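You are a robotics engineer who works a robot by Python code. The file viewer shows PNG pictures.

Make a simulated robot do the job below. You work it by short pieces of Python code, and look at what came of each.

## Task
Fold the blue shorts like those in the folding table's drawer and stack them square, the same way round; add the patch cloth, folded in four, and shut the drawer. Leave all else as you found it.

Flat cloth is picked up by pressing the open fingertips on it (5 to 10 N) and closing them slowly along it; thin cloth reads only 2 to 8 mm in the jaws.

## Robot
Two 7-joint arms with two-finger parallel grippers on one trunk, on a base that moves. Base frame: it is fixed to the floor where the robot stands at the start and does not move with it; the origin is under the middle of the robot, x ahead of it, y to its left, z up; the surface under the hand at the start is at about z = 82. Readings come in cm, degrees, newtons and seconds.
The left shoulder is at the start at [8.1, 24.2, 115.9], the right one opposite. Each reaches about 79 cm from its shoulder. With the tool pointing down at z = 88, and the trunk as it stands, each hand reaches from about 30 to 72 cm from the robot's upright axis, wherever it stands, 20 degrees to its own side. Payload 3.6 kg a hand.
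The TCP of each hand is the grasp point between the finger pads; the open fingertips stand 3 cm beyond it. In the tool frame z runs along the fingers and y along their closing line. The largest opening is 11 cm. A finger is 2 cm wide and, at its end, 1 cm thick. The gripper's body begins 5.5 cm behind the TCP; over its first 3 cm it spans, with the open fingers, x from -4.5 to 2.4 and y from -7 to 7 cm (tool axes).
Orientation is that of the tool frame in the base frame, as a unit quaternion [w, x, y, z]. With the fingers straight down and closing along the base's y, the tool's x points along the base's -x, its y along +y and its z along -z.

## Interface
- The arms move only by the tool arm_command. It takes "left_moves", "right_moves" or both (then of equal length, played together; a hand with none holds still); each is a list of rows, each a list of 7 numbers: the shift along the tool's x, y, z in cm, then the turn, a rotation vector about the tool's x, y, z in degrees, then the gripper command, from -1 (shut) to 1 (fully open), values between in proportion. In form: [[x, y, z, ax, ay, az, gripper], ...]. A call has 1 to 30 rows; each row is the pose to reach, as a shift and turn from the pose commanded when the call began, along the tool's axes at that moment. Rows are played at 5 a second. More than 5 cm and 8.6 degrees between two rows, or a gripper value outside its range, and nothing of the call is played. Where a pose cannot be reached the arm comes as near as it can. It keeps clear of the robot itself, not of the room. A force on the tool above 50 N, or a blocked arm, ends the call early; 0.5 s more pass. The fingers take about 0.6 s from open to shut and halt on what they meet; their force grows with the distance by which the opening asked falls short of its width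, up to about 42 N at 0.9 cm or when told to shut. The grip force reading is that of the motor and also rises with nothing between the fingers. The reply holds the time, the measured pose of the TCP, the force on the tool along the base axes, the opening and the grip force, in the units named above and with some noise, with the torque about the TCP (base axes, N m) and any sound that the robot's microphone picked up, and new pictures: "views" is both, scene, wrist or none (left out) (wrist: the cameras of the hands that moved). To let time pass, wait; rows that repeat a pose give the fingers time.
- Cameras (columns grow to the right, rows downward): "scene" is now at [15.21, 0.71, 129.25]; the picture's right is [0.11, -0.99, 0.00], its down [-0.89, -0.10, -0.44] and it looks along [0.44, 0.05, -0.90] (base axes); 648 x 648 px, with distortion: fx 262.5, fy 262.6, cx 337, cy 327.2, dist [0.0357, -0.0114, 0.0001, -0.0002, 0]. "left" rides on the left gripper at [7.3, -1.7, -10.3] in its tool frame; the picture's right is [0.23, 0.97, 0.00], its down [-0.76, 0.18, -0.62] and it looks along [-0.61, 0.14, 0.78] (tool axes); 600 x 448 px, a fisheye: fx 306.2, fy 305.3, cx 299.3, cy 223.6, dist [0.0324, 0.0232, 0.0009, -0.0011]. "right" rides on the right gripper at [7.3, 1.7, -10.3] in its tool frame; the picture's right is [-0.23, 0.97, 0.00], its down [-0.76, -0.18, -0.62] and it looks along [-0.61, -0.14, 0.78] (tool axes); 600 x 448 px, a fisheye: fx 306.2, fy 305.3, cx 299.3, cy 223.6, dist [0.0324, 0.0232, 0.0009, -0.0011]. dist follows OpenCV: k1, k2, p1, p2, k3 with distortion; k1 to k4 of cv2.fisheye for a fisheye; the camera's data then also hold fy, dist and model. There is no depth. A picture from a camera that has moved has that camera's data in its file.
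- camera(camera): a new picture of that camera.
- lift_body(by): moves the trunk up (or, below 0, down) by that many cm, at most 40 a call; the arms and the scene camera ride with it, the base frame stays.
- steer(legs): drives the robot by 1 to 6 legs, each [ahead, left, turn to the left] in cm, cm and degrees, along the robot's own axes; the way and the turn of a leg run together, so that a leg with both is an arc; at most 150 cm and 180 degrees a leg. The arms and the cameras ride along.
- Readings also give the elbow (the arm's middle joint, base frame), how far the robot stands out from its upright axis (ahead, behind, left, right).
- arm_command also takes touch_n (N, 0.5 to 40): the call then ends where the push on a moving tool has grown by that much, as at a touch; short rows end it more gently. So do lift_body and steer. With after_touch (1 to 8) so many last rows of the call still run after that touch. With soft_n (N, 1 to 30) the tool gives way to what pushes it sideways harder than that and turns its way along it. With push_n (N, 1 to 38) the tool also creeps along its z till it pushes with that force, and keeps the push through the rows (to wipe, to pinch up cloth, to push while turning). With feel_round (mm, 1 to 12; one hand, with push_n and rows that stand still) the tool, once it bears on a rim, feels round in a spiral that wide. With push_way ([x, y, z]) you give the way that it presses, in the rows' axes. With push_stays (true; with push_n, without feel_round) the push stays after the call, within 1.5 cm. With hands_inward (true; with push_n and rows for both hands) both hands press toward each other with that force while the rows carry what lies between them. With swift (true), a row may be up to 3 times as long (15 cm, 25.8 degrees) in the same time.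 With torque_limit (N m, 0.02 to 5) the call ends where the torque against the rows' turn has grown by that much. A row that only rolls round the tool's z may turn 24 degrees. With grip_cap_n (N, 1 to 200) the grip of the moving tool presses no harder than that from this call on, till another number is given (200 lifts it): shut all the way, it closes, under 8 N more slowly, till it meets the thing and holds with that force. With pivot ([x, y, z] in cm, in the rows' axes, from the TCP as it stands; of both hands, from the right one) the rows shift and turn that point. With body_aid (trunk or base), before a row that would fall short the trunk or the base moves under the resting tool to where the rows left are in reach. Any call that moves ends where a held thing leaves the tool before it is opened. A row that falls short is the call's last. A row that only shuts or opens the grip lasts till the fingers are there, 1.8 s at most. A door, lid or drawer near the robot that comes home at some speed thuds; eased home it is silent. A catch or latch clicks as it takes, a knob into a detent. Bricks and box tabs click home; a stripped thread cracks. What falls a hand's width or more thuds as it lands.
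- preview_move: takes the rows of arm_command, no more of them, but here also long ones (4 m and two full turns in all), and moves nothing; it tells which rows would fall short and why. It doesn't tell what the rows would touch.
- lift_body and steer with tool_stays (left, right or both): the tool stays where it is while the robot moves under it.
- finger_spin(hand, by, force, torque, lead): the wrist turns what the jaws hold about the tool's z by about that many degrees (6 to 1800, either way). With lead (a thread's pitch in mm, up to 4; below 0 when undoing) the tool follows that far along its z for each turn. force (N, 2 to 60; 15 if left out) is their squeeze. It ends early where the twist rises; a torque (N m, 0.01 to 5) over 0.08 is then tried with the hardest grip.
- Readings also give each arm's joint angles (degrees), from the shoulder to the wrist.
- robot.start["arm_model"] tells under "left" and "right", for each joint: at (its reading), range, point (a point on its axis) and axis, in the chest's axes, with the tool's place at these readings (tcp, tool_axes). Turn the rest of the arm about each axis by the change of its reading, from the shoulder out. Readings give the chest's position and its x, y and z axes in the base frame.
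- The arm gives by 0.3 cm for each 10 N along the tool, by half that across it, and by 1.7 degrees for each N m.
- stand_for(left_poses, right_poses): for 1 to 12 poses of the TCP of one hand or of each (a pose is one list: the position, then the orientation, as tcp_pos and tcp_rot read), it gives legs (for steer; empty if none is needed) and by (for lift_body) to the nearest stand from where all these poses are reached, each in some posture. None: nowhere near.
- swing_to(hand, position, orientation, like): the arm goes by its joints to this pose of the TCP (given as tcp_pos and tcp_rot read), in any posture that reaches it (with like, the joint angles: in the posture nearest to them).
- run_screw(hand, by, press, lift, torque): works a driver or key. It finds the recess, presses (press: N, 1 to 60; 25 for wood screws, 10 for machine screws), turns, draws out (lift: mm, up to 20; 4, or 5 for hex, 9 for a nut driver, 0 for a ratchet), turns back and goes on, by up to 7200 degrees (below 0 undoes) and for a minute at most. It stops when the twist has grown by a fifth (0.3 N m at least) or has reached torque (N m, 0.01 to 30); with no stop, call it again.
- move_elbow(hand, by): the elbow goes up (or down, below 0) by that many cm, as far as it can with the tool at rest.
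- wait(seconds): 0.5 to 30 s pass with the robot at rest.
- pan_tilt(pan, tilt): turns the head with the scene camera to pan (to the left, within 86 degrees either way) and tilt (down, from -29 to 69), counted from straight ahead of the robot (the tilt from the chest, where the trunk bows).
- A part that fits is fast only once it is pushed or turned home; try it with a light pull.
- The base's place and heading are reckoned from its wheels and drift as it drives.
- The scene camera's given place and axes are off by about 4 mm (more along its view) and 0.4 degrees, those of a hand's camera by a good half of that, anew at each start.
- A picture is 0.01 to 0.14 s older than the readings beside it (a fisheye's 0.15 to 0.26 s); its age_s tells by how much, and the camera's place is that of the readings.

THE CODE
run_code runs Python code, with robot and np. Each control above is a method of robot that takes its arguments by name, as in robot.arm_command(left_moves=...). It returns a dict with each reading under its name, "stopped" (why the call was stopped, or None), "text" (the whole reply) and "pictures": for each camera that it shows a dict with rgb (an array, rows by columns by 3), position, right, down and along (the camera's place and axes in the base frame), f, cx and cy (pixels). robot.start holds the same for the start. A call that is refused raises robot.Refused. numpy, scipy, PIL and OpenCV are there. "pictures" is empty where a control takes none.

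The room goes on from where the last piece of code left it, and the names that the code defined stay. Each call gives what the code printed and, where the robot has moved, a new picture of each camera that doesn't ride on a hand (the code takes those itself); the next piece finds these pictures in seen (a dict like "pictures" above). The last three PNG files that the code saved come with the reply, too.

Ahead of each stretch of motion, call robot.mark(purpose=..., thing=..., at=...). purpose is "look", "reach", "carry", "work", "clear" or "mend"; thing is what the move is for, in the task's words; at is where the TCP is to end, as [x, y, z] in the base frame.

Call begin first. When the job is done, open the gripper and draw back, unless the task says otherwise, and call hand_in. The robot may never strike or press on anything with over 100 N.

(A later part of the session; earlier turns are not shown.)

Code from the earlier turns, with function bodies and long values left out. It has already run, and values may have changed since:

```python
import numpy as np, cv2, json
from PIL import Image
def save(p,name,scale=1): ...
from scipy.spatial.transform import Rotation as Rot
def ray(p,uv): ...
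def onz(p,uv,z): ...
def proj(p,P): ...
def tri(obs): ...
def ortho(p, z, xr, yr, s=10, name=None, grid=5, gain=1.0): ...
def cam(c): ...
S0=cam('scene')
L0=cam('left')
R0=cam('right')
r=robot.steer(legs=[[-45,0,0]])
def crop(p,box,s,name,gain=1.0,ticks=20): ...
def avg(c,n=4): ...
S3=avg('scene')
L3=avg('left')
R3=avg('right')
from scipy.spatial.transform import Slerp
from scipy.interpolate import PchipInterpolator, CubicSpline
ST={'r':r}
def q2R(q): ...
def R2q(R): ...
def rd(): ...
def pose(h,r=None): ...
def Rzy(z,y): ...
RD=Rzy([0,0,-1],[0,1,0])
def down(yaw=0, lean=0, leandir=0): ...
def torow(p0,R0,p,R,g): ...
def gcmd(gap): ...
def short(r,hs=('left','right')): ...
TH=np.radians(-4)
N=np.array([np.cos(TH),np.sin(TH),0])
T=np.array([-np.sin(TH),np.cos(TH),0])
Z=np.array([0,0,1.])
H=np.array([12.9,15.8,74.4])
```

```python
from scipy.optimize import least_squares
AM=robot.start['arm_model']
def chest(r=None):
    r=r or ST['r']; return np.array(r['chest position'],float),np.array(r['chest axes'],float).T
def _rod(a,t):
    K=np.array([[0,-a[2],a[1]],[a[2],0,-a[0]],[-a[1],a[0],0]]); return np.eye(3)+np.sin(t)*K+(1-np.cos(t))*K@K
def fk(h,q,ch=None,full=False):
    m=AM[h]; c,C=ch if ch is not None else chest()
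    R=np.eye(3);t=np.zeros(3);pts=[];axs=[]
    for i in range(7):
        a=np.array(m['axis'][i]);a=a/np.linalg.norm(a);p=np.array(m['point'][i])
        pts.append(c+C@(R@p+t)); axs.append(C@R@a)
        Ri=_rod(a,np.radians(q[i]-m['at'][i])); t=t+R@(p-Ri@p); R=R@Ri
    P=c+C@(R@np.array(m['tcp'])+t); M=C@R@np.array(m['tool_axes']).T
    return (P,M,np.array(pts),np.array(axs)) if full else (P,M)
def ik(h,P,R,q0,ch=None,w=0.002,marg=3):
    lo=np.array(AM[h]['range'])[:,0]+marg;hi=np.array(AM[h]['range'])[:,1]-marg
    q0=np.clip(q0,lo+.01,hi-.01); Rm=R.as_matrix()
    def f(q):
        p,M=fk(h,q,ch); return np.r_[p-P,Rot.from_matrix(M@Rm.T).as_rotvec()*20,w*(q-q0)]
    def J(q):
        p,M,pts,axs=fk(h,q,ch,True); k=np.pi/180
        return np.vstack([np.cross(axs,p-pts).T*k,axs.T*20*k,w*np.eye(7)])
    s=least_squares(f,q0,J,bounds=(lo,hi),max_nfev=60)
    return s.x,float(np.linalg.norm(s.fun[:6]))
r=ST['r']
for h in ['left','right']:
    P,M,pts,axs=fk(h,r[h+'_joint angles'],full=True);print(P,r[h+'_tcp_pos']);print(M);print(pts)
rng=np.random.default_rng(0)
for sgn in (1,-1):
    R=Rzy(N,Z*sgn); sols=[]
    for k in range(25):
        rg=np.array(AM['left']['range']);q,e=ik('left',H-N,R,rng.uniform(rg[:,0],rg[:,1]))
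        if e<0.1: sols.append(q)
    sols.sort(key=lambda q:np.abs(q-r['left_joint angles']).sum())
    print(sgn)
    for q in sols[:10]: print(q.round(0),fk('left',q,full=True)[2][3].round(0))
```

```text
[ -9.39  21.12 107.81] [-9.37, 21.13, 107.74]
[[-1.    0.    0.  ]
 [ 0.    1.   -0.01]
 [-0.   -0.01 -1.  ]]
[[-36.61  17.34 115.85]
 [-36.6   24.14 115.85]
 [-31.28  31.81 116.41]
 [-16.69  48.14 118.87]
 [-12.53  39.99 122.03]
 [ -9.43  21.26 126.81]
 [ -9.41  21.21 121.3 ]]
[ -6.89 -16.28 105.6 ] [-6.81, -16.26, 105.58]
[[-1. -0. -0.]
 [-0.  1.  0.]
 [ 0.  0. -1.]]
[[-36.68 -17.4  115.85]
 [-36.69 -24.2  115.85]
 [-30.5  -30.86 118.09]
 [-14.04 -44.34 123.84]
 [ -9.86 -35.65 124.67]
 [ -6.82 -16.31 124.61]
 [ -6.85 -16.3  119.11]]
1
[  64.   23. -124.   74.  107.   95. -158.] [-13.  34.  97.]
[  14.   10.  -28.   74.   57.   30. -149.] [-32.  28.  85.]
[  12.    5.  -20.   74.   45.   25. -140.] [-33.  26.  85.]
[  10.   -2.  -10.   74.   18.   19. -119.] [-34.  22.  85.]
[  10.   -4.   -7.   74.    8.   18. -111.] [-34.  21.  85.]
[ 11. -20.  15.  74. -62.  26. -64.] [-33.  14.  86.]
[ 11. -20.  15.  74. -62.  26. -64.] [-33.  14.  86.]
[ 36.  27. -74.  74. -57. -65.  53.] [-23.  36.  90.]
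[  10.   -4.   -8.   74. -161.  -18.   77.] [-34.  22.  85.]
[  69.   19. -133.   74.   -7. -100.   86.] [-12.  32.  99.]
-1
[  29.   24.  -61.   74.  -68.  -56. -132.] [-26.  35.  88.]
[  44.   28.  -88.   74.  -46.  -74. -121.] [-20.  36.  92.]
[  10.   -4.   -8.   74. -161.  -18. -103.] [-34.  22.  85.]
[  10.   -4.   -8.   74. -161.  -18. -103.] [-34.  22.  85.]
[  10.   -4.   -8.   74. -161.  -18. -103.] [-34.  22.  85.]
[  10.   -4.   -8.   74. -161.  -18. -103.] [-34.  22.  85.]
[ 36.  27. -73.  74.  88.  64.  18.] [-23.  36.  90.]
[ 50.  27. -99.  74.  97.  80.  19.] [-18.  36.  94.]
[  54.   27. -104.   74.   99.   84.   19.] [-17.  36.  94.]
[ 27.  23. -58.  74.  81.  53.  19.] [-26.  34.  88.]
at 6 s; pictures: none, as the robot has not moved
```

```python
def Rhandle(yaw,pit,sgn):
    n=Rot.from_euler('z',yaw,degrees=True).apply(N)
    zz=n*np.cos(np.radians(pit))-Z*np.sin(np.radians(pit))
    # closing line must stay square to the bar (along T)
    y=np.cross(zz,T); y*=np.sign(y[2])*sgn
    return Rzy(zz,y),zz
p0,R0_=pose('left')
for sgn in (1,-1):
  for yaw in (0,-20,-40,20):
    for pit in (10,28):
        R,zz=Rhandle(yaw,pit,sgn)
        rows=[torow(p0,R0_,H-10*zz,R,0),torow(p0,R0_,H-1*zz,R,0),torow(p0,R0_,H-15*N,R,0),torow(p0,R0_,H-30*N,R,0)]
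        print(sgn,yaw,pit,robot.preview_move(left_moves=rows)['text'][:190])
q0=np.array(ST['r']['left_joint angles'])
for sgn in (1,-1):
  for yaw in (0,-20,-40):
    for pit in (10,25):
        R,zz=Rhandle(yaw,pit,sgn); best=[]
        for k in range(8):
            q,e=ik('left',H-10*zz,R,q0+(rng.normal(0,50,7) if k else 0))
            if e<.1:
                for it in range(3): q2,e2=ik('left',H-10*zz,R,q+0.3*(q0-q)); q=q2 if e2<.1 else q
                best.append(q)
        best.sort(key=lambda q:np.linalg.norm(q-q0))
        print(sgn,yaw,pit,[b.round(0) for b in best[:1]])
```

```text
1 0 10 left hand would fall short: row 1, 2, 3, 4 (row 1: joint 3, 5 at its end (1 is at the shoulder); short by 16.3 cm and 55.0 degrees; another posture of the arm reaches the last pose; with bod
1 0 28 left hand would fall short: row 1, 2, 3, 4 (row 1: joint 3, 5 at its end (1 is at the shoulder); short by 12.1 cm and 41.0 degrees; another posture of the arm reaches the last pose; with bod
1 -20 10 left hand would fall short: row 1, 2, 3, 4 (row 1: joint 4 at its end (1 is at the shoulder); short by 25.1 cm and 94.0 degrees; another posture of the arm reaches the last pose; with body_a
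1 -20 28 left hand would fall short: row 1, 2, 3, 4 (row 1: joint 3, 4, 5 at its end (1 is at the shoulder); short by 14.9 cm and 54.0 degrees; another posture of the arm reaches the last pose; with 
1 -40 10 left hand would fall short: row 1, 2, 3, 4 (row 1: joint 4 at its end (1 is at the shoulder); short by 26.8 cm and 106.0 degrees; another posture of the arm reaches the last pose; with body_
1 -40 28 left hand would fall short: row 1, 2, 3, 4 (row 1: joint 5 at its end (1 is at the shoulder); short by 14.7 cm and 55.0 degrees; another posture of the arm reaches the last pose; with body_a
1 20 10 left hand would fall short: row 1, 2, 3, 4 (row 1: joint 3, 5 at its end (1 is at the shoulder); short by 11.3 cm and 35.0 degrees; another posture of the arm reaches the last pose; with bod
1 20 28 left hand would fall short: row 1, 2, 3, 4 (row 1: joint 3, 5 at its end (1 is at the shoulder); short by 6.7 cm and 21.0 degrees; another posture of the arm reaches the last pose; with body
-1 0 10 left hand would fall short: row 1, 2, 3, 4 (row 1: joint 4 at its end (1 is at the shoulder); short by 23.5 cm and 77.0 degrees; another posture of the arm reaches the last pose; with body_a
-1 0 28 left hand would fall short: row 1, 2, 3, 4 (row 1: joint 5 at its end (1 is at the shoulder); short by 14.0 cm and 45.0 degrees; another posture of the arm reaches the last pose; with body_a
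-1 -20 10 every row is in reach
-1 -20 28 left hand would fall short: row 1 (row 1: joint 5 at its end (1 is at the shoulder); short by 5.0 cm and 15.0 degrees; another posture of the arm reaches the last pose; with body_aid the rob
-1 -40 10 every row is in reach
-1 -40 28 every row is in reach
-1 20 10 left hand would fall short: row 1, 2, 3, 4 (row 1: joint 4 at its end (1 is at the shoulder); short by 26.4 cm and 93.0 degrees; another posture of the arm reaches the last pose; with body_a
-1 20 28 left hand would fall short: row 1, 2, 3, 4 (row 1: joint 3, 5 at its end (1 is at the shoulder); short by 15.2 cm and 51.0 degrees; another posture of the arm reaches the last pose; with bod
1 0 10 [array([ -9.,  -5.,  -7., 102., -37.,  -5., -57.])]
1 0 25 [array([ -5.,  -0., -12., 113.,  -4., -41., -67.])]
1 -20 10 [array([  69.,   46., -127.,   99.,   96.,   73., -147.])]
1 -20 25 [array([ 12.,  43., -37., 111.,   2., -30., -29.])]
1 -40 10 [array([  12.,   -5.,   28.,   86., -128.,   84.,  -18.])]
1 -40 25 [array([  16.,  -13.,   32.,   99., -161.,   98.,    2.])]
-1 0 10 [array([  -9.,  -12.,   -1.,  102., -129.,    7., -156.])]
-1 0 25 [array([  30.,   41.,  -67.,  113.,  -11.,  -71., -167.])]
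-1 -20 10 [array([   1.,   30.,  -25.,   99., -106.,   -4., -134.])]
-1 -20 25 [array([  -2.,    7.,   -1.,  111., -155.,   46., -125.])]
-1 -40 10 [array([  44.,   55.,  -83.,   86., -119.,  -35.,  -70.])]
-1 -40 25 [array([  50.,   60.,  -81.,   99., -101.,   -6.,  -88.])]
at 6 s; pictures: scene
```

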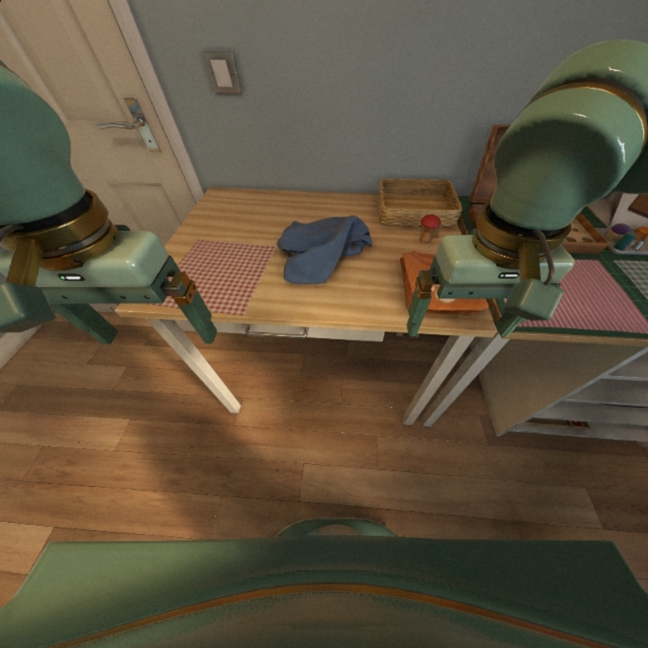

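```python
def mkpath(p0,R0,g0,wps,n=None,vmax=4.0,wmax=7.5,ease=True,lin=False):
    # wps: list of (p,R,g); returns list of (p,R,g) rows on a smooth curve
    P=np.array([p0]+[w[0] for w in wps],float); Rs=[R0]+[w[1] for w in wps]; G=[g0]+[w[2] for w in wps]
    d=[max(np.linalg.norm(P[i+1]-P[i])/vmax,np.degrees((Rs[i].inv()*Rs[i+1]).magnitude())/wmax,0.05) for i in range(len(wps))]
    s=np.r_[0,np.cumsum(d)]
    sl=Slerp(s,Rot.concatenate(Rs))
    fp=(lambda t:np.array([np.interp(t,s,P[:,k]) for k in range(3)]).T) if (lin or len(wps)==1) else PchipInterpolator(s,P)
    n0=n or max(1,int(np.ceil(s[-1])))
    for nn in range(n0,200):
        u=np.linspace(0,1,nn+1)
        if ease and nn>=4:
            v=np.minimum(np.minimum(np.arange(nn)+1,nn-np.arange(nn))/2.0,1.0); u=np.r_[0,np.cumsum(v)]/v.sum()
        t=np.clip(u*s[-1],0,s[-1]); pp=fp(t); rr=sl(t)
        ok=np.linalg.norm(np.diff(pp,axis=0),axis=1).max()<=min(4.9,vmax*1.2) and np.degrees((rr[:-1].inv()*rr[1:]).magnitude()).max()<=8.4
        if ok: break
    gg=np.interp(t,s,G)
    return [(pp[i],rr[i],gg[i]) for i in range(1,nn+1)]
CMD={h:[*pose(h),1.0] for h in ('left','right')}
def sync(*hs):
    for h in hs or ('left','right'): CMD[h][0],CMD[h][1]=pose(h)
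def plan(left=None,right=None,n=None,**k):
    W={h:w for h,w in (('left',left),('right',right)) if w}
    ps={h:mkpath(*CMD[h],w,n=n,**k) for h,w in W.items()}
    for it in range(3):
        m=max(len(v) for v in ps.values())
        ps={h:(v if len(v)==m else mkpath(*CMD[h],W[h],n=m,**k)) for h,v in ps.items()}
    return ps
def prev(ps):
    m=max(len(v) for v in ps.values()); idx=list(range(m)) if m<=30 else list(np.linspace(0,m-1,30).round().astype(int))
    return robot.preview_move(**{h+'_moves':[torow(CMD[h][0],CMD[h][1],*v[i]) for i in idx] for h,v in ps.items()})['text']
def play(ps,views='none',quiet=False,**k):
    m=max(len(v) for v in ps.values()); nch=int(np.ceil(m/30)); sz=int(np.ceil(m/nch))
    for a in range(0,m,sz):
        args={h+'_moves':[torow(CMD[h][0],CMD[h][1],*w) for w in v[a:a+sz]] for h,v in ps.items()}
        if views!='none' and a+sz>=m: args['views']=views
        r=robot.arm_command(**args,**k); ST['r']=r
        for h,v in ps.items():
            w=v[a:a+sz][-1]; CMD[h]=[np.array(w[0]),w[1],w[2]]
            p,R=pose(h)
            if r['stopped'] or 'push_n' in k or 'soft_n' in k or np.linalg.norm(p-w[0])>1.0: CMD[h][0],CMD[h][1]=p,R
        if r['stopped']: break
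    if not quiet: short(r,list(ps))
    return r
RH,zz=Rhandle(-25,8,-1)
p0,R0_=pose('left')
pre=H-9*zz
ps=plan(left=[(pre,RH,gcmd(5))])
print(len(ps['left']),prev(ps))
t=prev(ps)
if 'every row' in t:
    robot.mark(purpose="reach",thing="folding table's drawer handle",at=list(pre))
    r=play(ps)
    L4=avg('left');save(L4,'l.png',1.6)
```

```text
14 every row is in reach
t 10.0 stopped: None base [-44.66, -0.18, -0.3] chest [-38.59, -0.02, 116.09]
  left [5.08, 20.2, 75.77] [0.316, -0.404, 0.638, -0.575] F [-2.0, 0.4, 0.7] gap 5.0 gf 0.2 J [7.0, 35.7, -31.9, 93.6, -145.9, -10.8, -85.7] elb [-35.4, 41.11, 89.5]
  >> left joints allow a turn about the tool's z of: [100.0, -280.0]
at 10 s; pictures: scene, l.png
```

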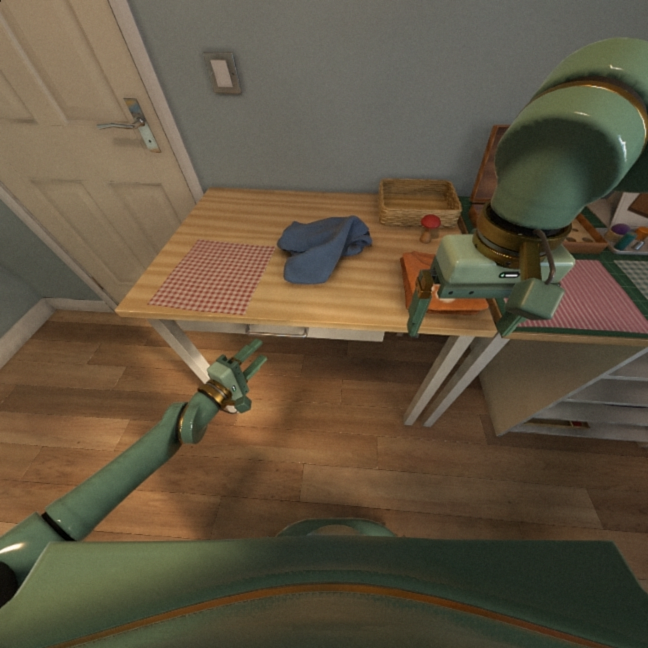

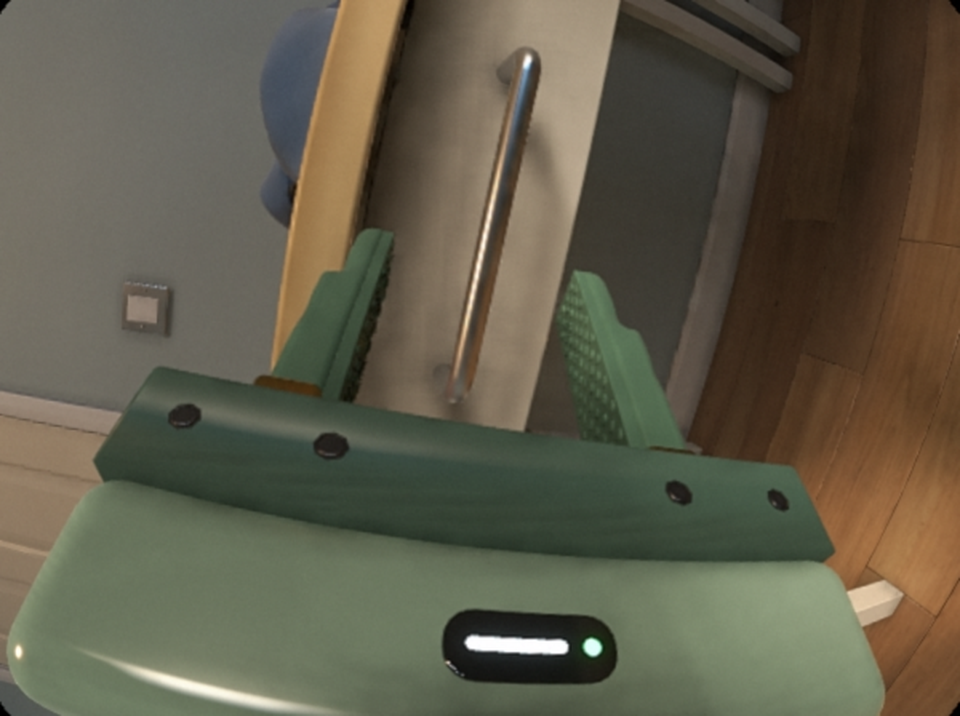

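```python
a=tri([(L4,(526/1.6,56/1.6)),(L3,(196.5,183)),(R3,(468,164)),(S3,(305,335.3))]);print(a)
b=tri([(L4,(458/1.6,392/1.6)),(L3,(284.5,203)),(R3,(539.5,157.5)),(S3,(246.7,333))]);print(b)
print(tri([(L4,(526/1.6,56/1.6)),(L3,(196.5,183))]),tri([(L4,(458/1.6,392/1.6)),(L3,(284.5,203))]))
def onplane(p,uv,P0,n):
    d=ray(p,uv); t=((np.array(P0)-p['position'])@n)/(d@n); return p['position']+d*t[:,None]
print('table top edge',onplane(L4,[(310/1.6,110/1.6),(280/1.6,300/1.6)],[11.9,15.8,0],N))
print('table under edge',onplane(L4,[(378/1.6,110/1.6)],[11.9,15.8,0],N))
print('drawer bottom',onplane(L4,[(600/1.6,110/1.6),(530/1.6,400/1.6)],[16.3,15.8,0],N))
print('drawer top',onplane(L4,[(388/1.6,110/1.6)],[16.3,15.8,0],N))
S4=avg('scene'); crop(S4,(120,170,480,400),3,'a.png',1.2)
```

```text
(array([12.8,  8.2, 73.9]), [0.31630071161922785, 0.4977198725120713, 0.4309654061933558, 0.5432845408181181])
(array([13.76, 23.77, 73.72]), [0.11320630846172565, 0.2860171249168534, 0.3274532828398211, 0.5764772968801223])
(array([13.12,  7.93, 73.59]), [0.36013893634422495, 0.36013893634422023]) (array([13.58, 23.65, 73.71]), [0.15653934834082087, 0.15653934834081415])
table top edge [[11.73 13.39 81.89]
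 [12.25 20.74 81.77]]
table under edge [[11.7  12.91 79.36]]
drawer bottom [[15.79  8.56 68.42]
 [16.92 24.63 68.67]]
drawer top [[16.   11.52 78.91]]
at 10 s; pictures: a.png
```

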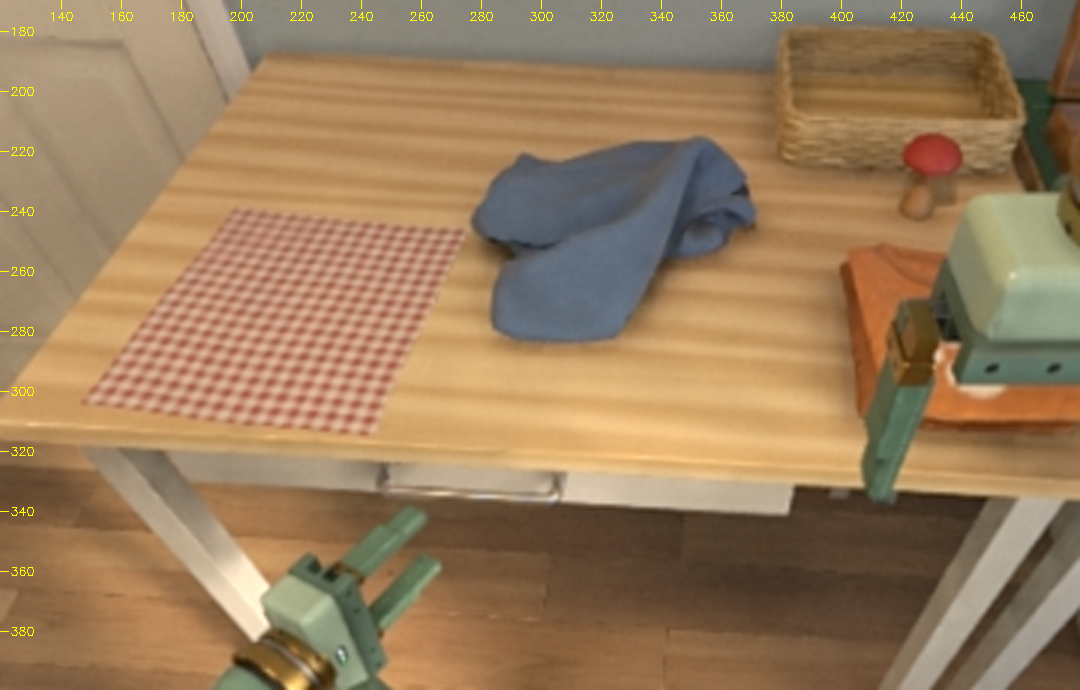

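```python
H=np.array([13.3,16.0,73.75])
G=H-0.7*zz
robot.mark(purpose="reach",thing="folding table's drawer handle",at=list(G))
r=play(plan(left=[(H-4.5*zz,RH,gcmd(4.5)),(G,RH,gcmd(4))],vmax=2.0))
if not r['stopped']:
    r=play({'left':[(G,RH,-1)]})
    if 0.5<r['left_finger_gap']<2.0:
        robot.mark(purpose="work",thing="folding table's drawer",at=list(G-22*N))
        r=play(plan(left=[(G-22*N,RH,-1)],vmax=1.8),soft_n=8)
S5=avg('scene'); save(S5,'s.png',1.6)
```

```text
t 11.6 stopped: None base [-44.66, -0.18, -0.3] chest [-38.61, -0.02, 116.14]
  left [12.72, 16.4, 74.01] [0.316, -0.403, 0.636, -0.577] F [-1.8, 0.4, 0.7] gap 4.0 gf 0.0 J [24.8, 28.3, -43.8, 74.9, -139.5, -14.7, -86.4] elb [-27.3, 37.09, 88.91]
  >> left joints allow a turn about the tool's z of: [100.0, -280.0]
t 12.2 stopped: None base [-44.66, -0.18, -0.3] chest [-38.53, -0.01, 116.14]
  left [12.7, 16.4, 73.74] [0.315, -0.403, 0.638, -0.576] F [-0.7, -0.2, -0.4] gap 1.18 gf 42.3 J [24.7, 28.2, -43.9, 74.7, -139.6, -14.6, -86.4] elb [-27.3, 37.09, 88.91]
  >> left joints allow a turn about the tool's z of: [100.0, -280.0]
t 15.2 stopped: None base [-44.66, -0.18, -0.3] chest [-38.53, 0.06, 116.15]
  left [-9.12, 18.02, 73.62] [0.316, -0.404, 0.639, -0.573] F [2.1, 3.2, -10.4] gap 1.18 gf 41.9 J [-17.6, 34.5, -27.6, 105.5, -139.0, -20.6, -100.6] elb [-46.52, 40.7, 91.12]
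  >> left joints allow a turn about the tool's z of: [90.0, -290.0]
at 15 s; pictures: scene, s.png
```

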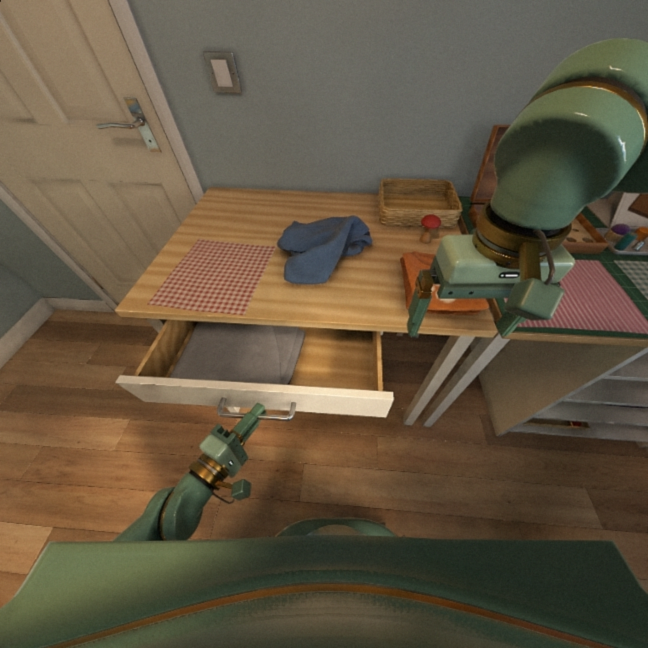

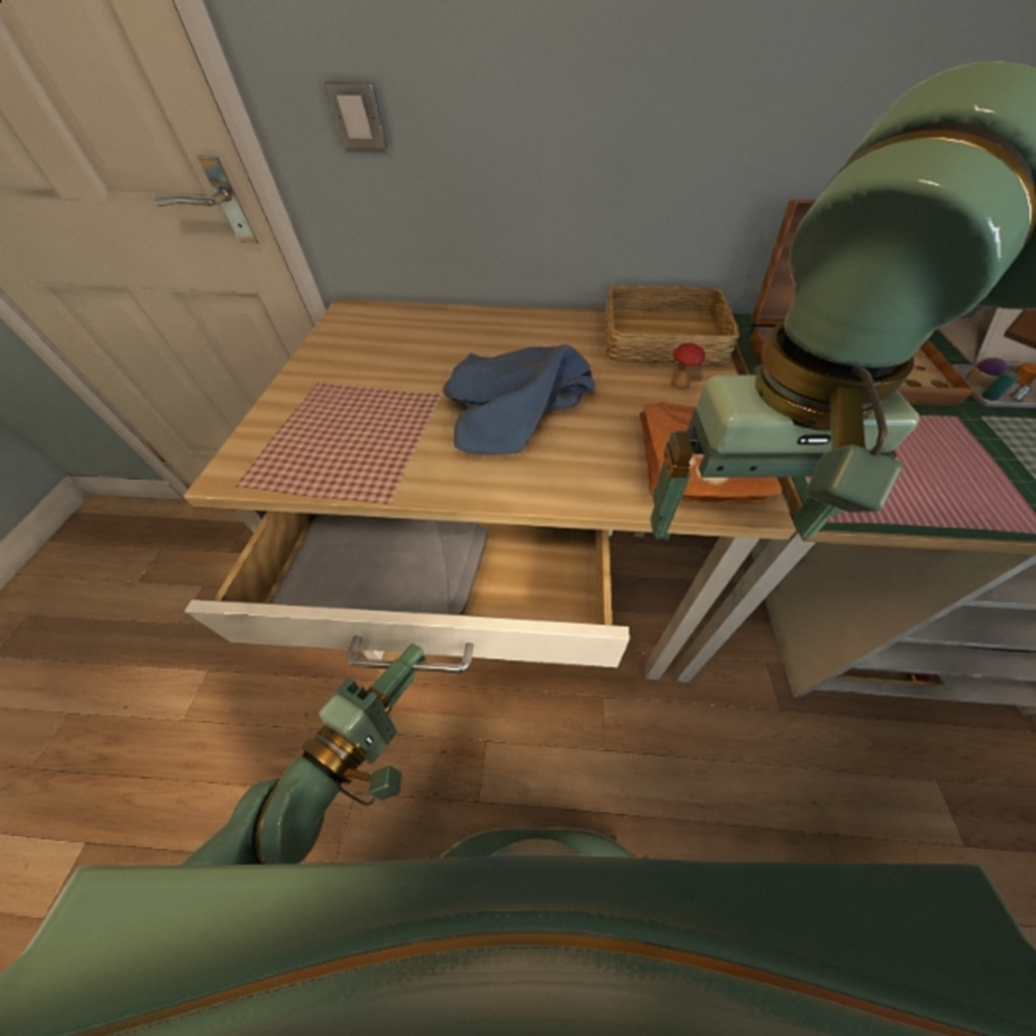

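```python
p,R=pose('left')
tgt=p-16*N-0.1*Z
ps=plan(left=[(tgt,R,-1)],vmax=1.0); t=prev(ps); print(t)
robot.mark(purpose="work",thing="folding table's drawer",at=list(tgt))
if 'every row' in t:
    r=play(ps,soft_n=8,touch_n=14)
S5=avg('scene'); crop(S5,(80,290,430,500),3,'a.png',1.3)
```

```text
every row is in reach
t 22.0 stopped: None base [-44.66, -0.18, -0.3] chest [-38.62, -0.0, 116.17]
  left [-25.09, 19.17, 73.6] [0.318, -0.397, 0.638, -0.578] F [1.6, 2.7, -0.2] gap 1.18 gf 42.4 J [-40.1, 39.3, -29.2, 107.4, -138.4, -45.4, -97.6] elb [-54.19, 42.81, 97.8]
  >> left joints allow a turn about the tool's z of: [90.0, -280.0]
at 22 s; pictures: scene, a.png
```

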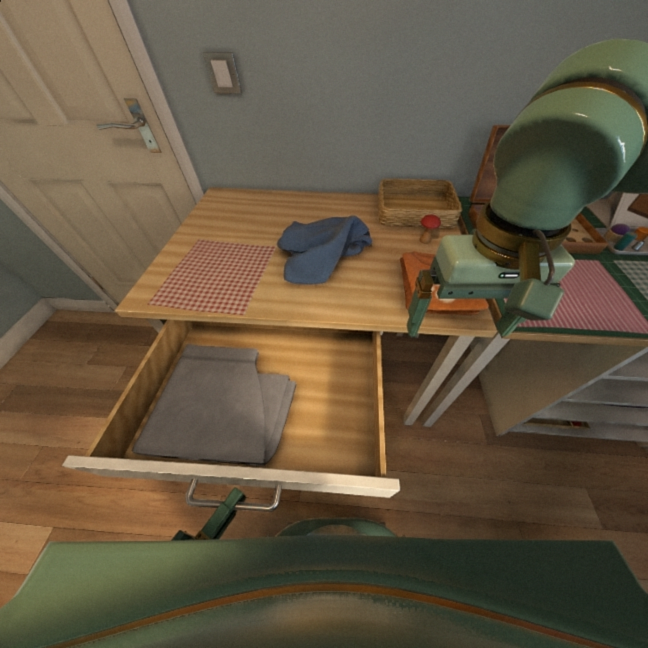

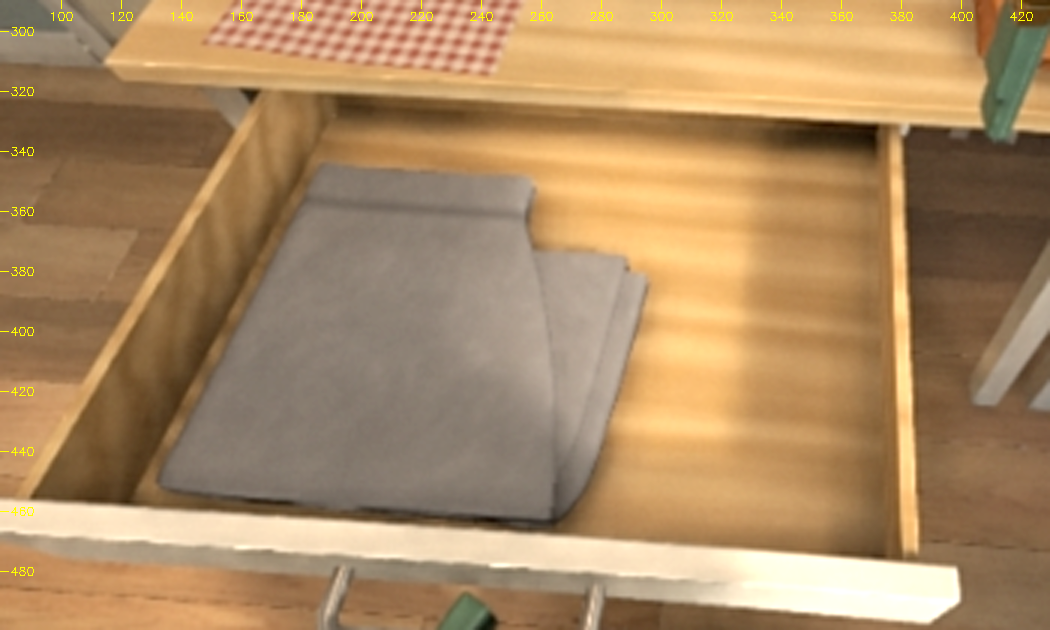

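```python
S5=avg('scene',10);R5=avg('right',10)
def enh(im,lo=None,hi=None,sig=25):
    f=im.astype(np.float32); g=f.mean(2,keepdims=True); b=cv2.GaussianBlur(g,(0,0),sig)[...,None]
    return np.clip(f/(b+5)*110+(g-b)/(b+5)*330,0,255).astype(np.uint8)
im=ortho(S5,71,(-22,22),(5,52),20,'a.png',gain=1.4)
Image.fromarray(enh(ortho(S5,71,(-22,22),(5,52),20,None,grid=0))).save('b.png')
save(R5,'r.png',1.6)
```

```text
at 22 s; pictures: a.png, b.png, r.png
```

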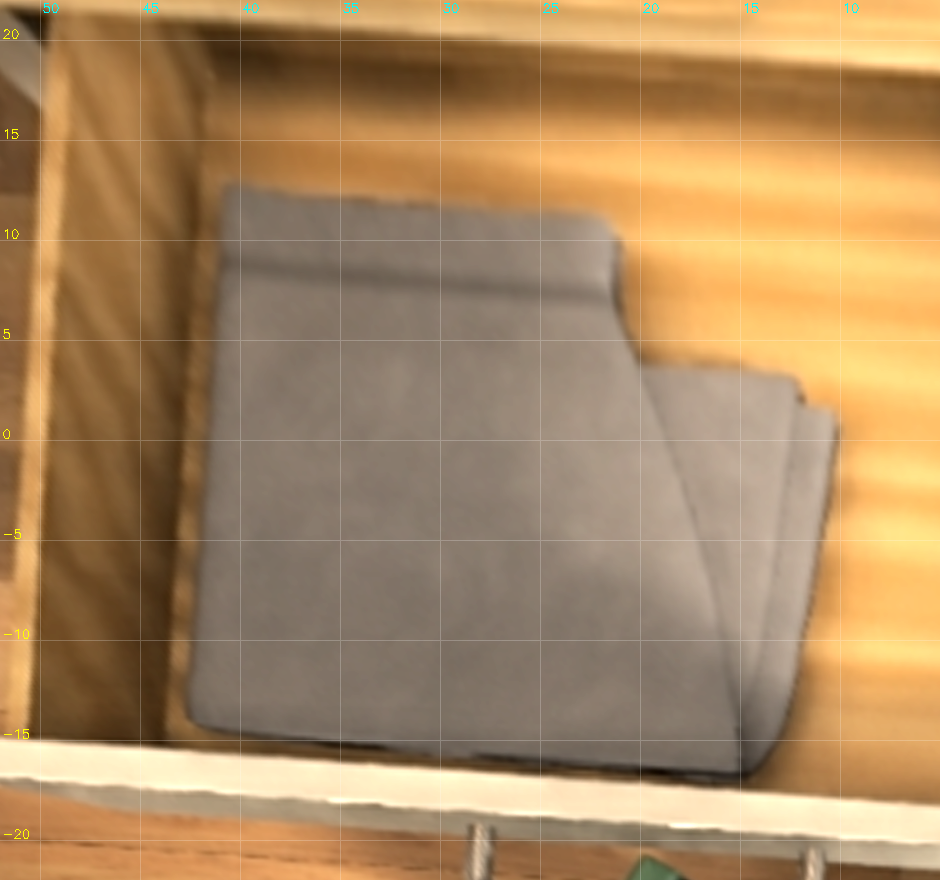

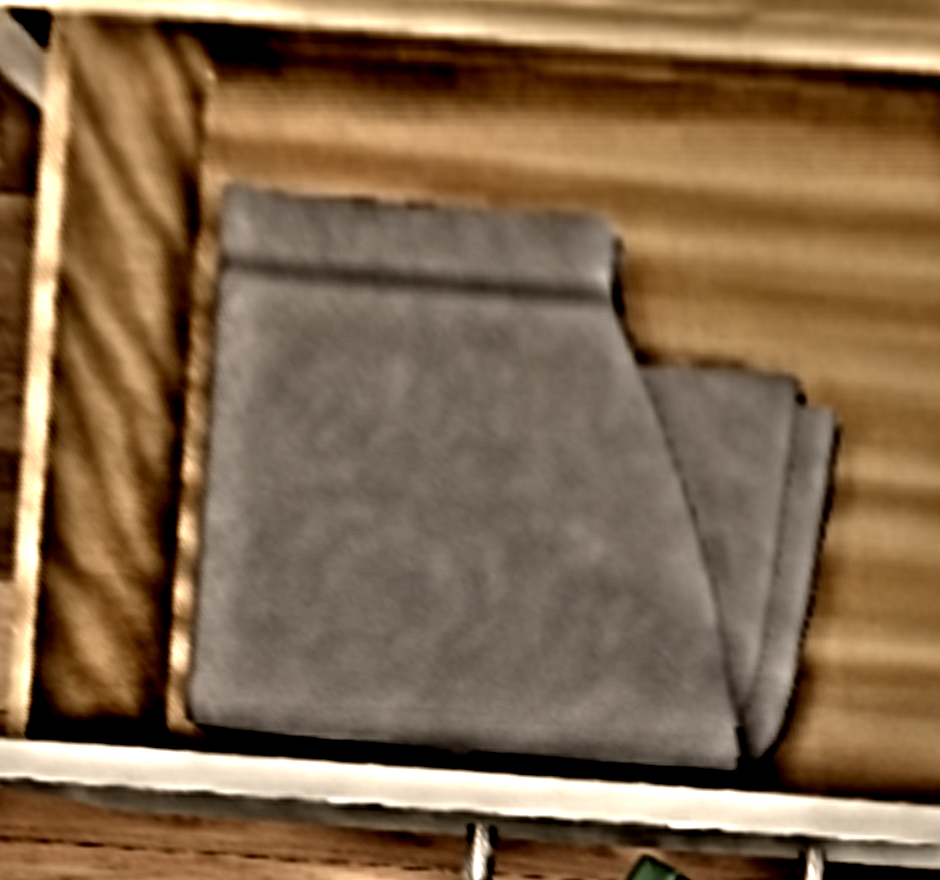

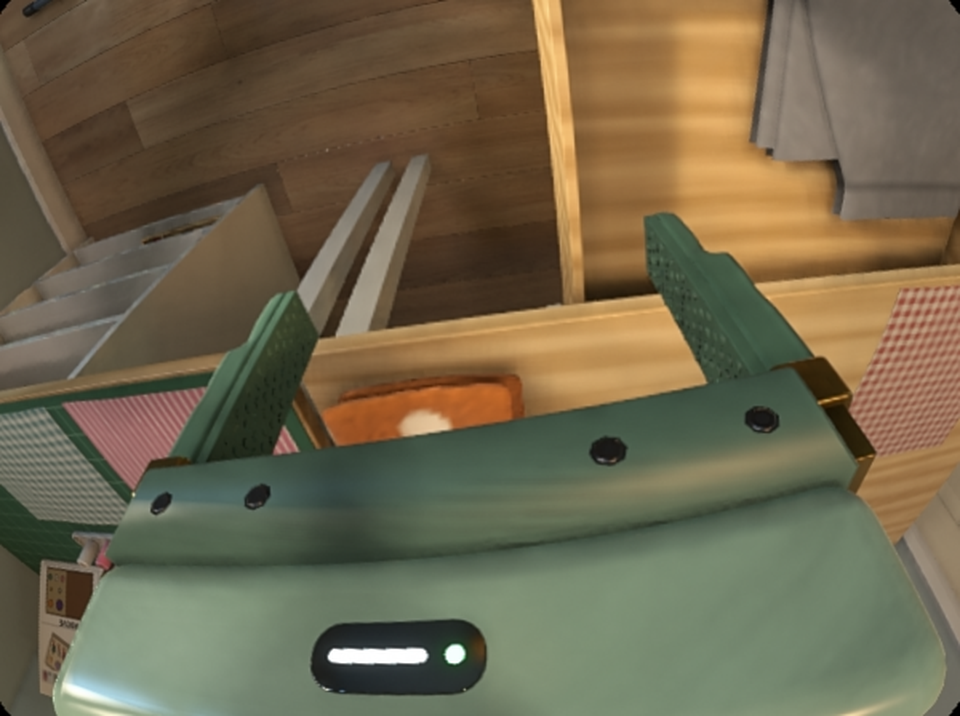

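```python
R5=avg('right',16)
crop(R5,(450,0,600,160),6,'a.png',1.7)
crop(S5,(225,335,315,475),7,'b.png',1.6)
print(tri([(S5,(294.5,381)),(R5,(752/1.6,143/1.6))]))
print(tri([(S5,(288,375)),(R5,(774/1.6,159/1.6))]))
print(tri([(S5,(256.5,349.5)),(R5,(846/1.6,218/1.6))]))
ortho(R5,71,(-22,22),(5,52),20,'c.png',gain=1.7)
```

```text
(array([ 1.27, 10.29, 70.23]), [0.6139362455791678, 0.6139362455791646])
(array([ 2.52, 11.98, 71.55]), [0.3506369014158788, 0.35063690141588644])
(array([ 9.27, 20.74, 73.13]), [0.16356247520706488, 0.1635624752070625])
at 22 s; pictures: a.png, b.png, c.png
```

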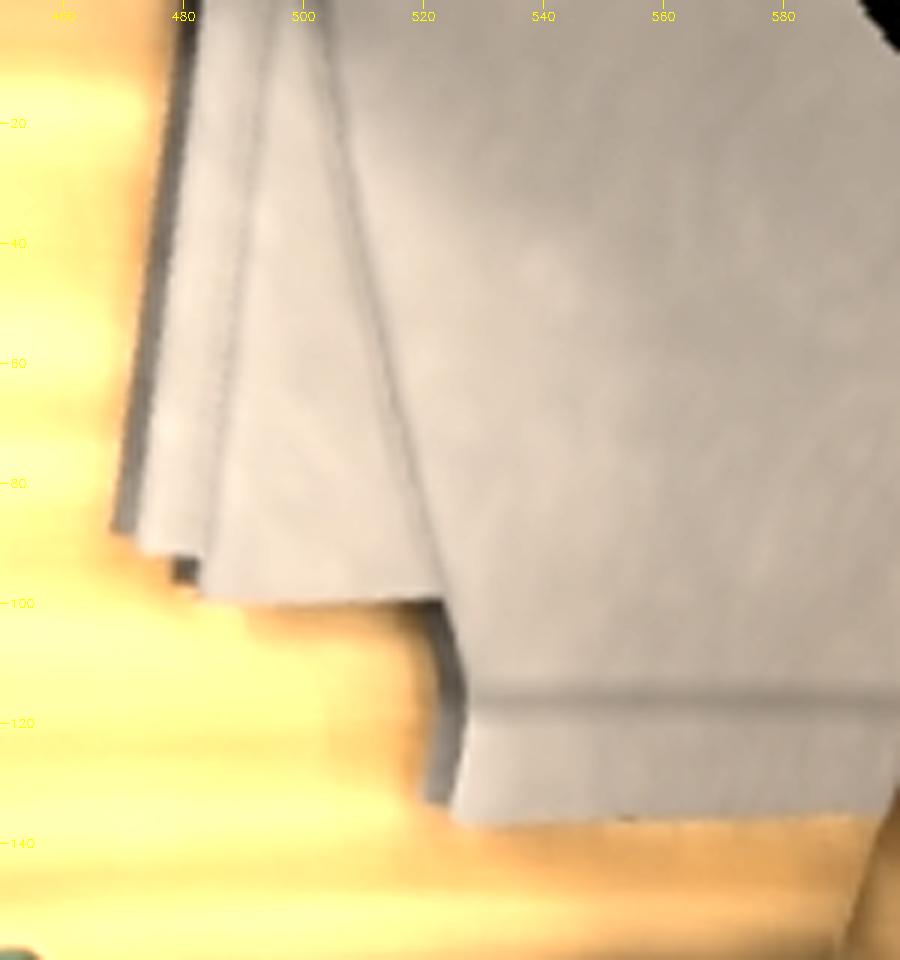

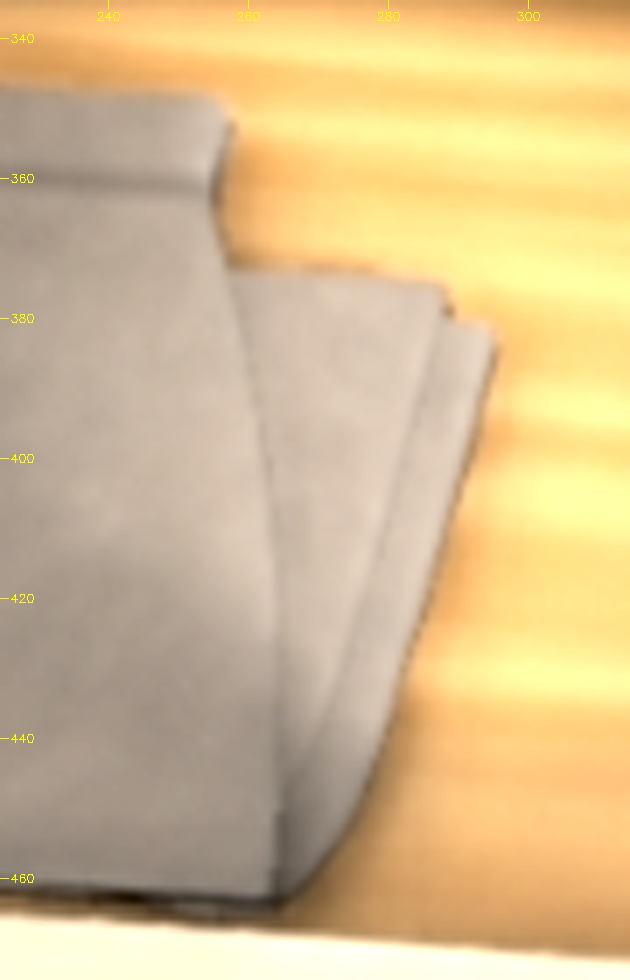

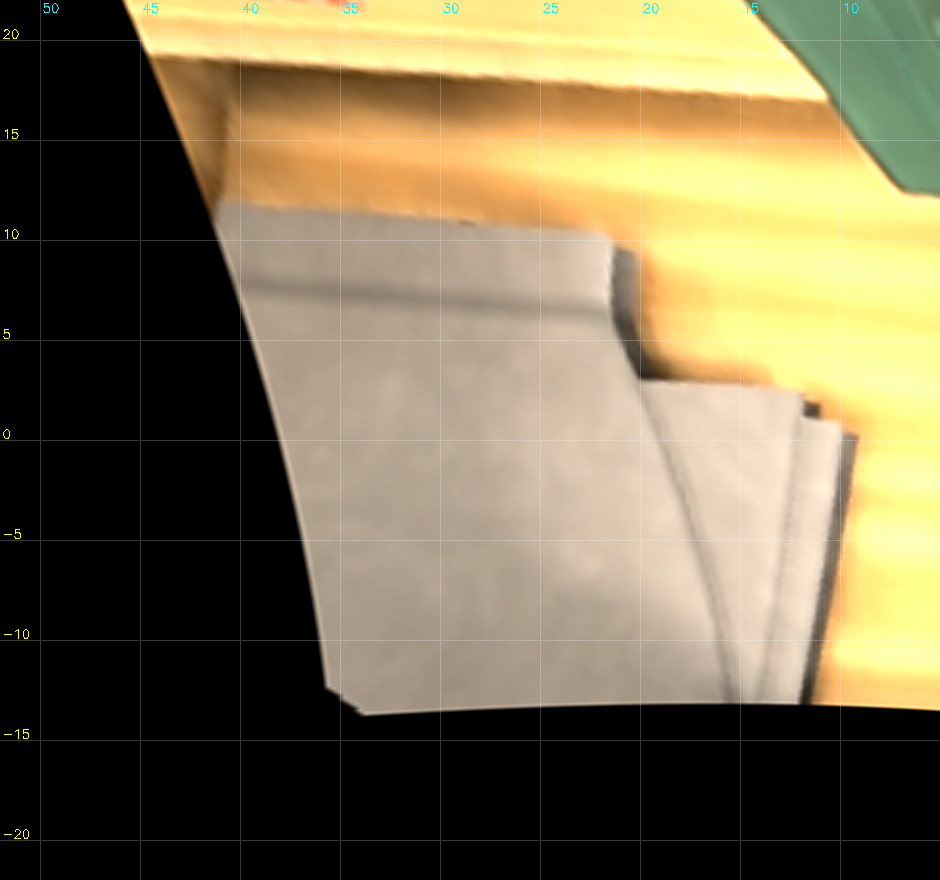

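```python
def crop2(p,box,s,name,gain=1.0,e=0.5):
    x0,y0,x1,y1=box
    q=dict(p); f=p['rgb'].astype(np.float32)
    f=cv2.bilateralFilter(f,5,8,2)
    g=f.mean(2,keepdims=True); b=cv2.GaussianBlur(g,(0,0),6)[...,None]
    q['rgb']=np.clip(f*(1+e*2*(g-b)/(b+5)),0,255).astype(np.uint8)
    return crop(q,box,s,name,gain)
crop2(S0,(250,245,425,410),6,'a.png',2.0)
crop2(L0,(40,0,280,210),4,'b.png',2.0)
crop2(R0,(340,0,600,185),4,'c.png',2.0)
```

```text
at 22 s; pictures: a.png, b.png, c.png
```

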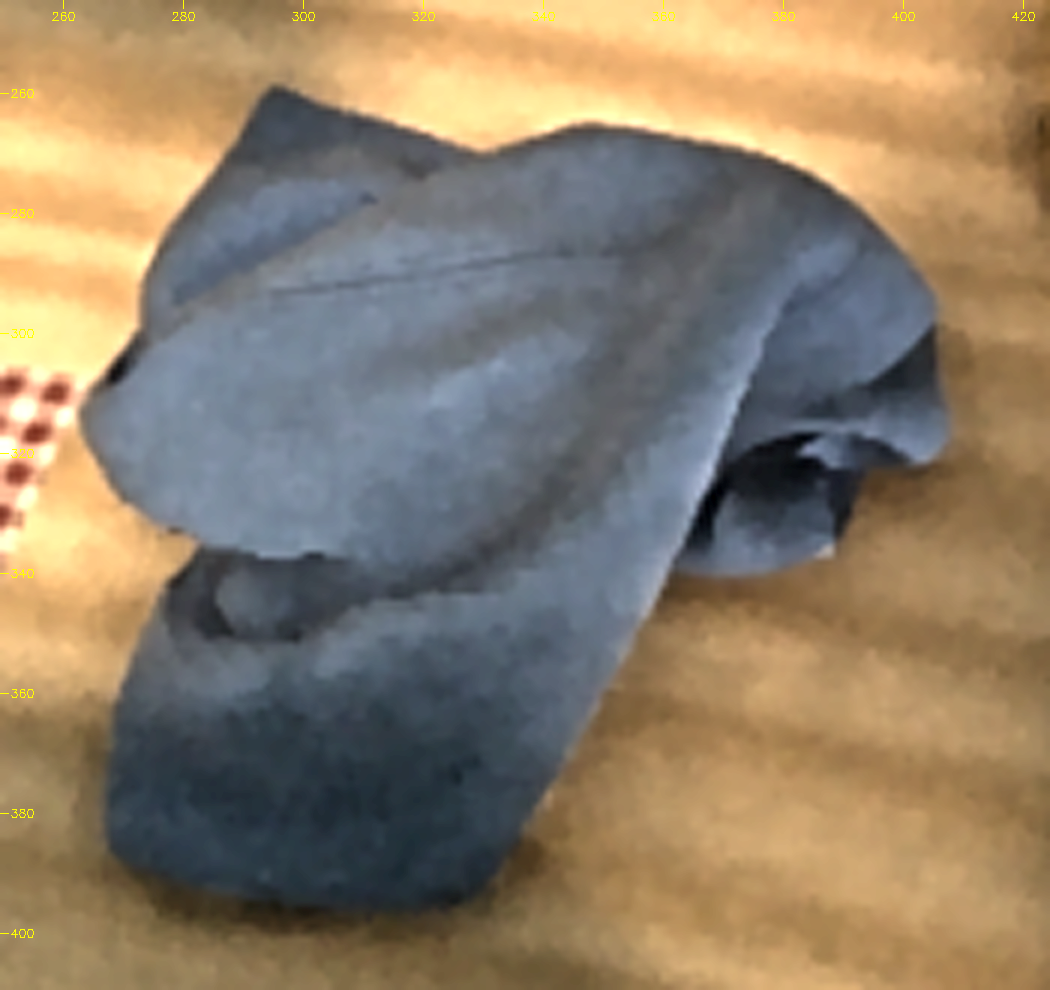

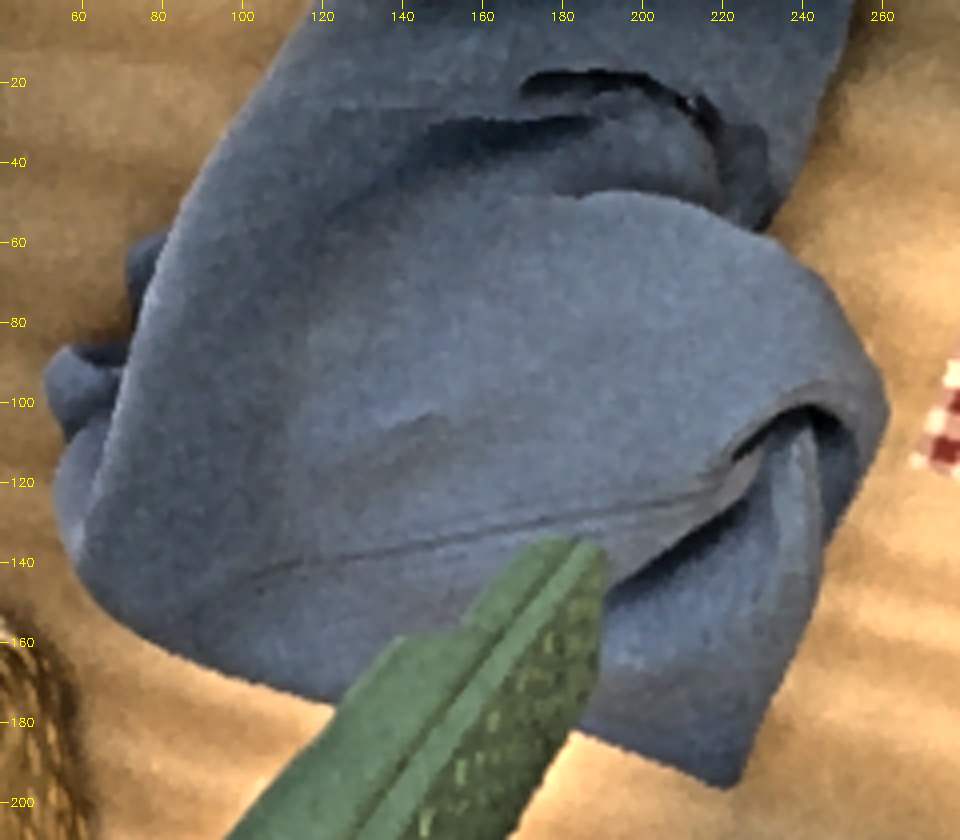

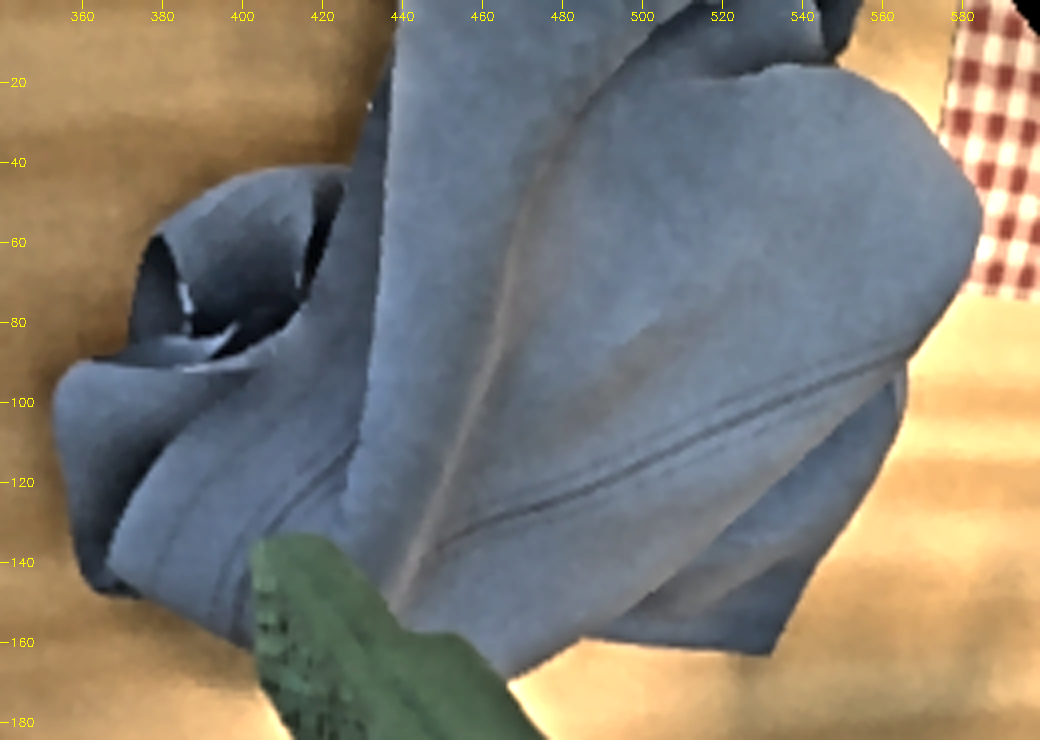

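```python
p,R=pose('left')
tgt=G-11*N; tgt[2]=73.6
robot.mark(purpose="work",thing="folding table's drawer",at=list(tgt))
r=play(plan(left=[(tgt,R,-1)],vmax=2.2),soft_n=8)
p,R=pose('left'); HP=p.copy()
up=np.array([-6,26,108.])
robot.mark(purpose="clear",thing="folding table's drawer handle",at=list(up))
CMD['left'][2]=gcmd(4.5)
ps=plan(left=[(p-7*zz,R,gcmd(4.5)),(up,RD,1)])
ps['left']=[(p,R,gcmd(4.5))]+ps['left']
t=prev(ps);print(t)
if 'every row' in t: r=play(ps)
```

```text
t 25.0 stopped: None base [-44.66, -0.18, -0.3] chest [-38.68, -0.01, 116.16]
  left [1.59, 17.24, 73.66] [0.316, -0.397, 0.637, -0.58] F [-1.2, 3.5, 5.1] gap 1.18 gf 41.9 J [3.4, 33.0, -34.7, 93.5, -136.2, -15.7, -97.8] elb [-37.29, 39.71, 88.7]
  >> left joints allow a turn about the tool's z of: [90.0, -290.0]
every row is in reach
t 29.5 stopped: None base [-44.66, -0.18, -0.3] chest [-38.58, -0.03, 116.15]
  left [-5.99, 25.84, 107.88] [-0.003, -0.005, 1.0, -0.001] F [1.8, -0.4, -0.3] gap 10.99 gf 0.1 J [99.0, 60.0, -65.6, 125.6, -130.3, 140.8, -165.9] elb [-18.69, 49.79, 116.81]
  >> left joints allow a turn about the tool's z of: [10.0, -350.0]
at 30 s; pictures: scene
```

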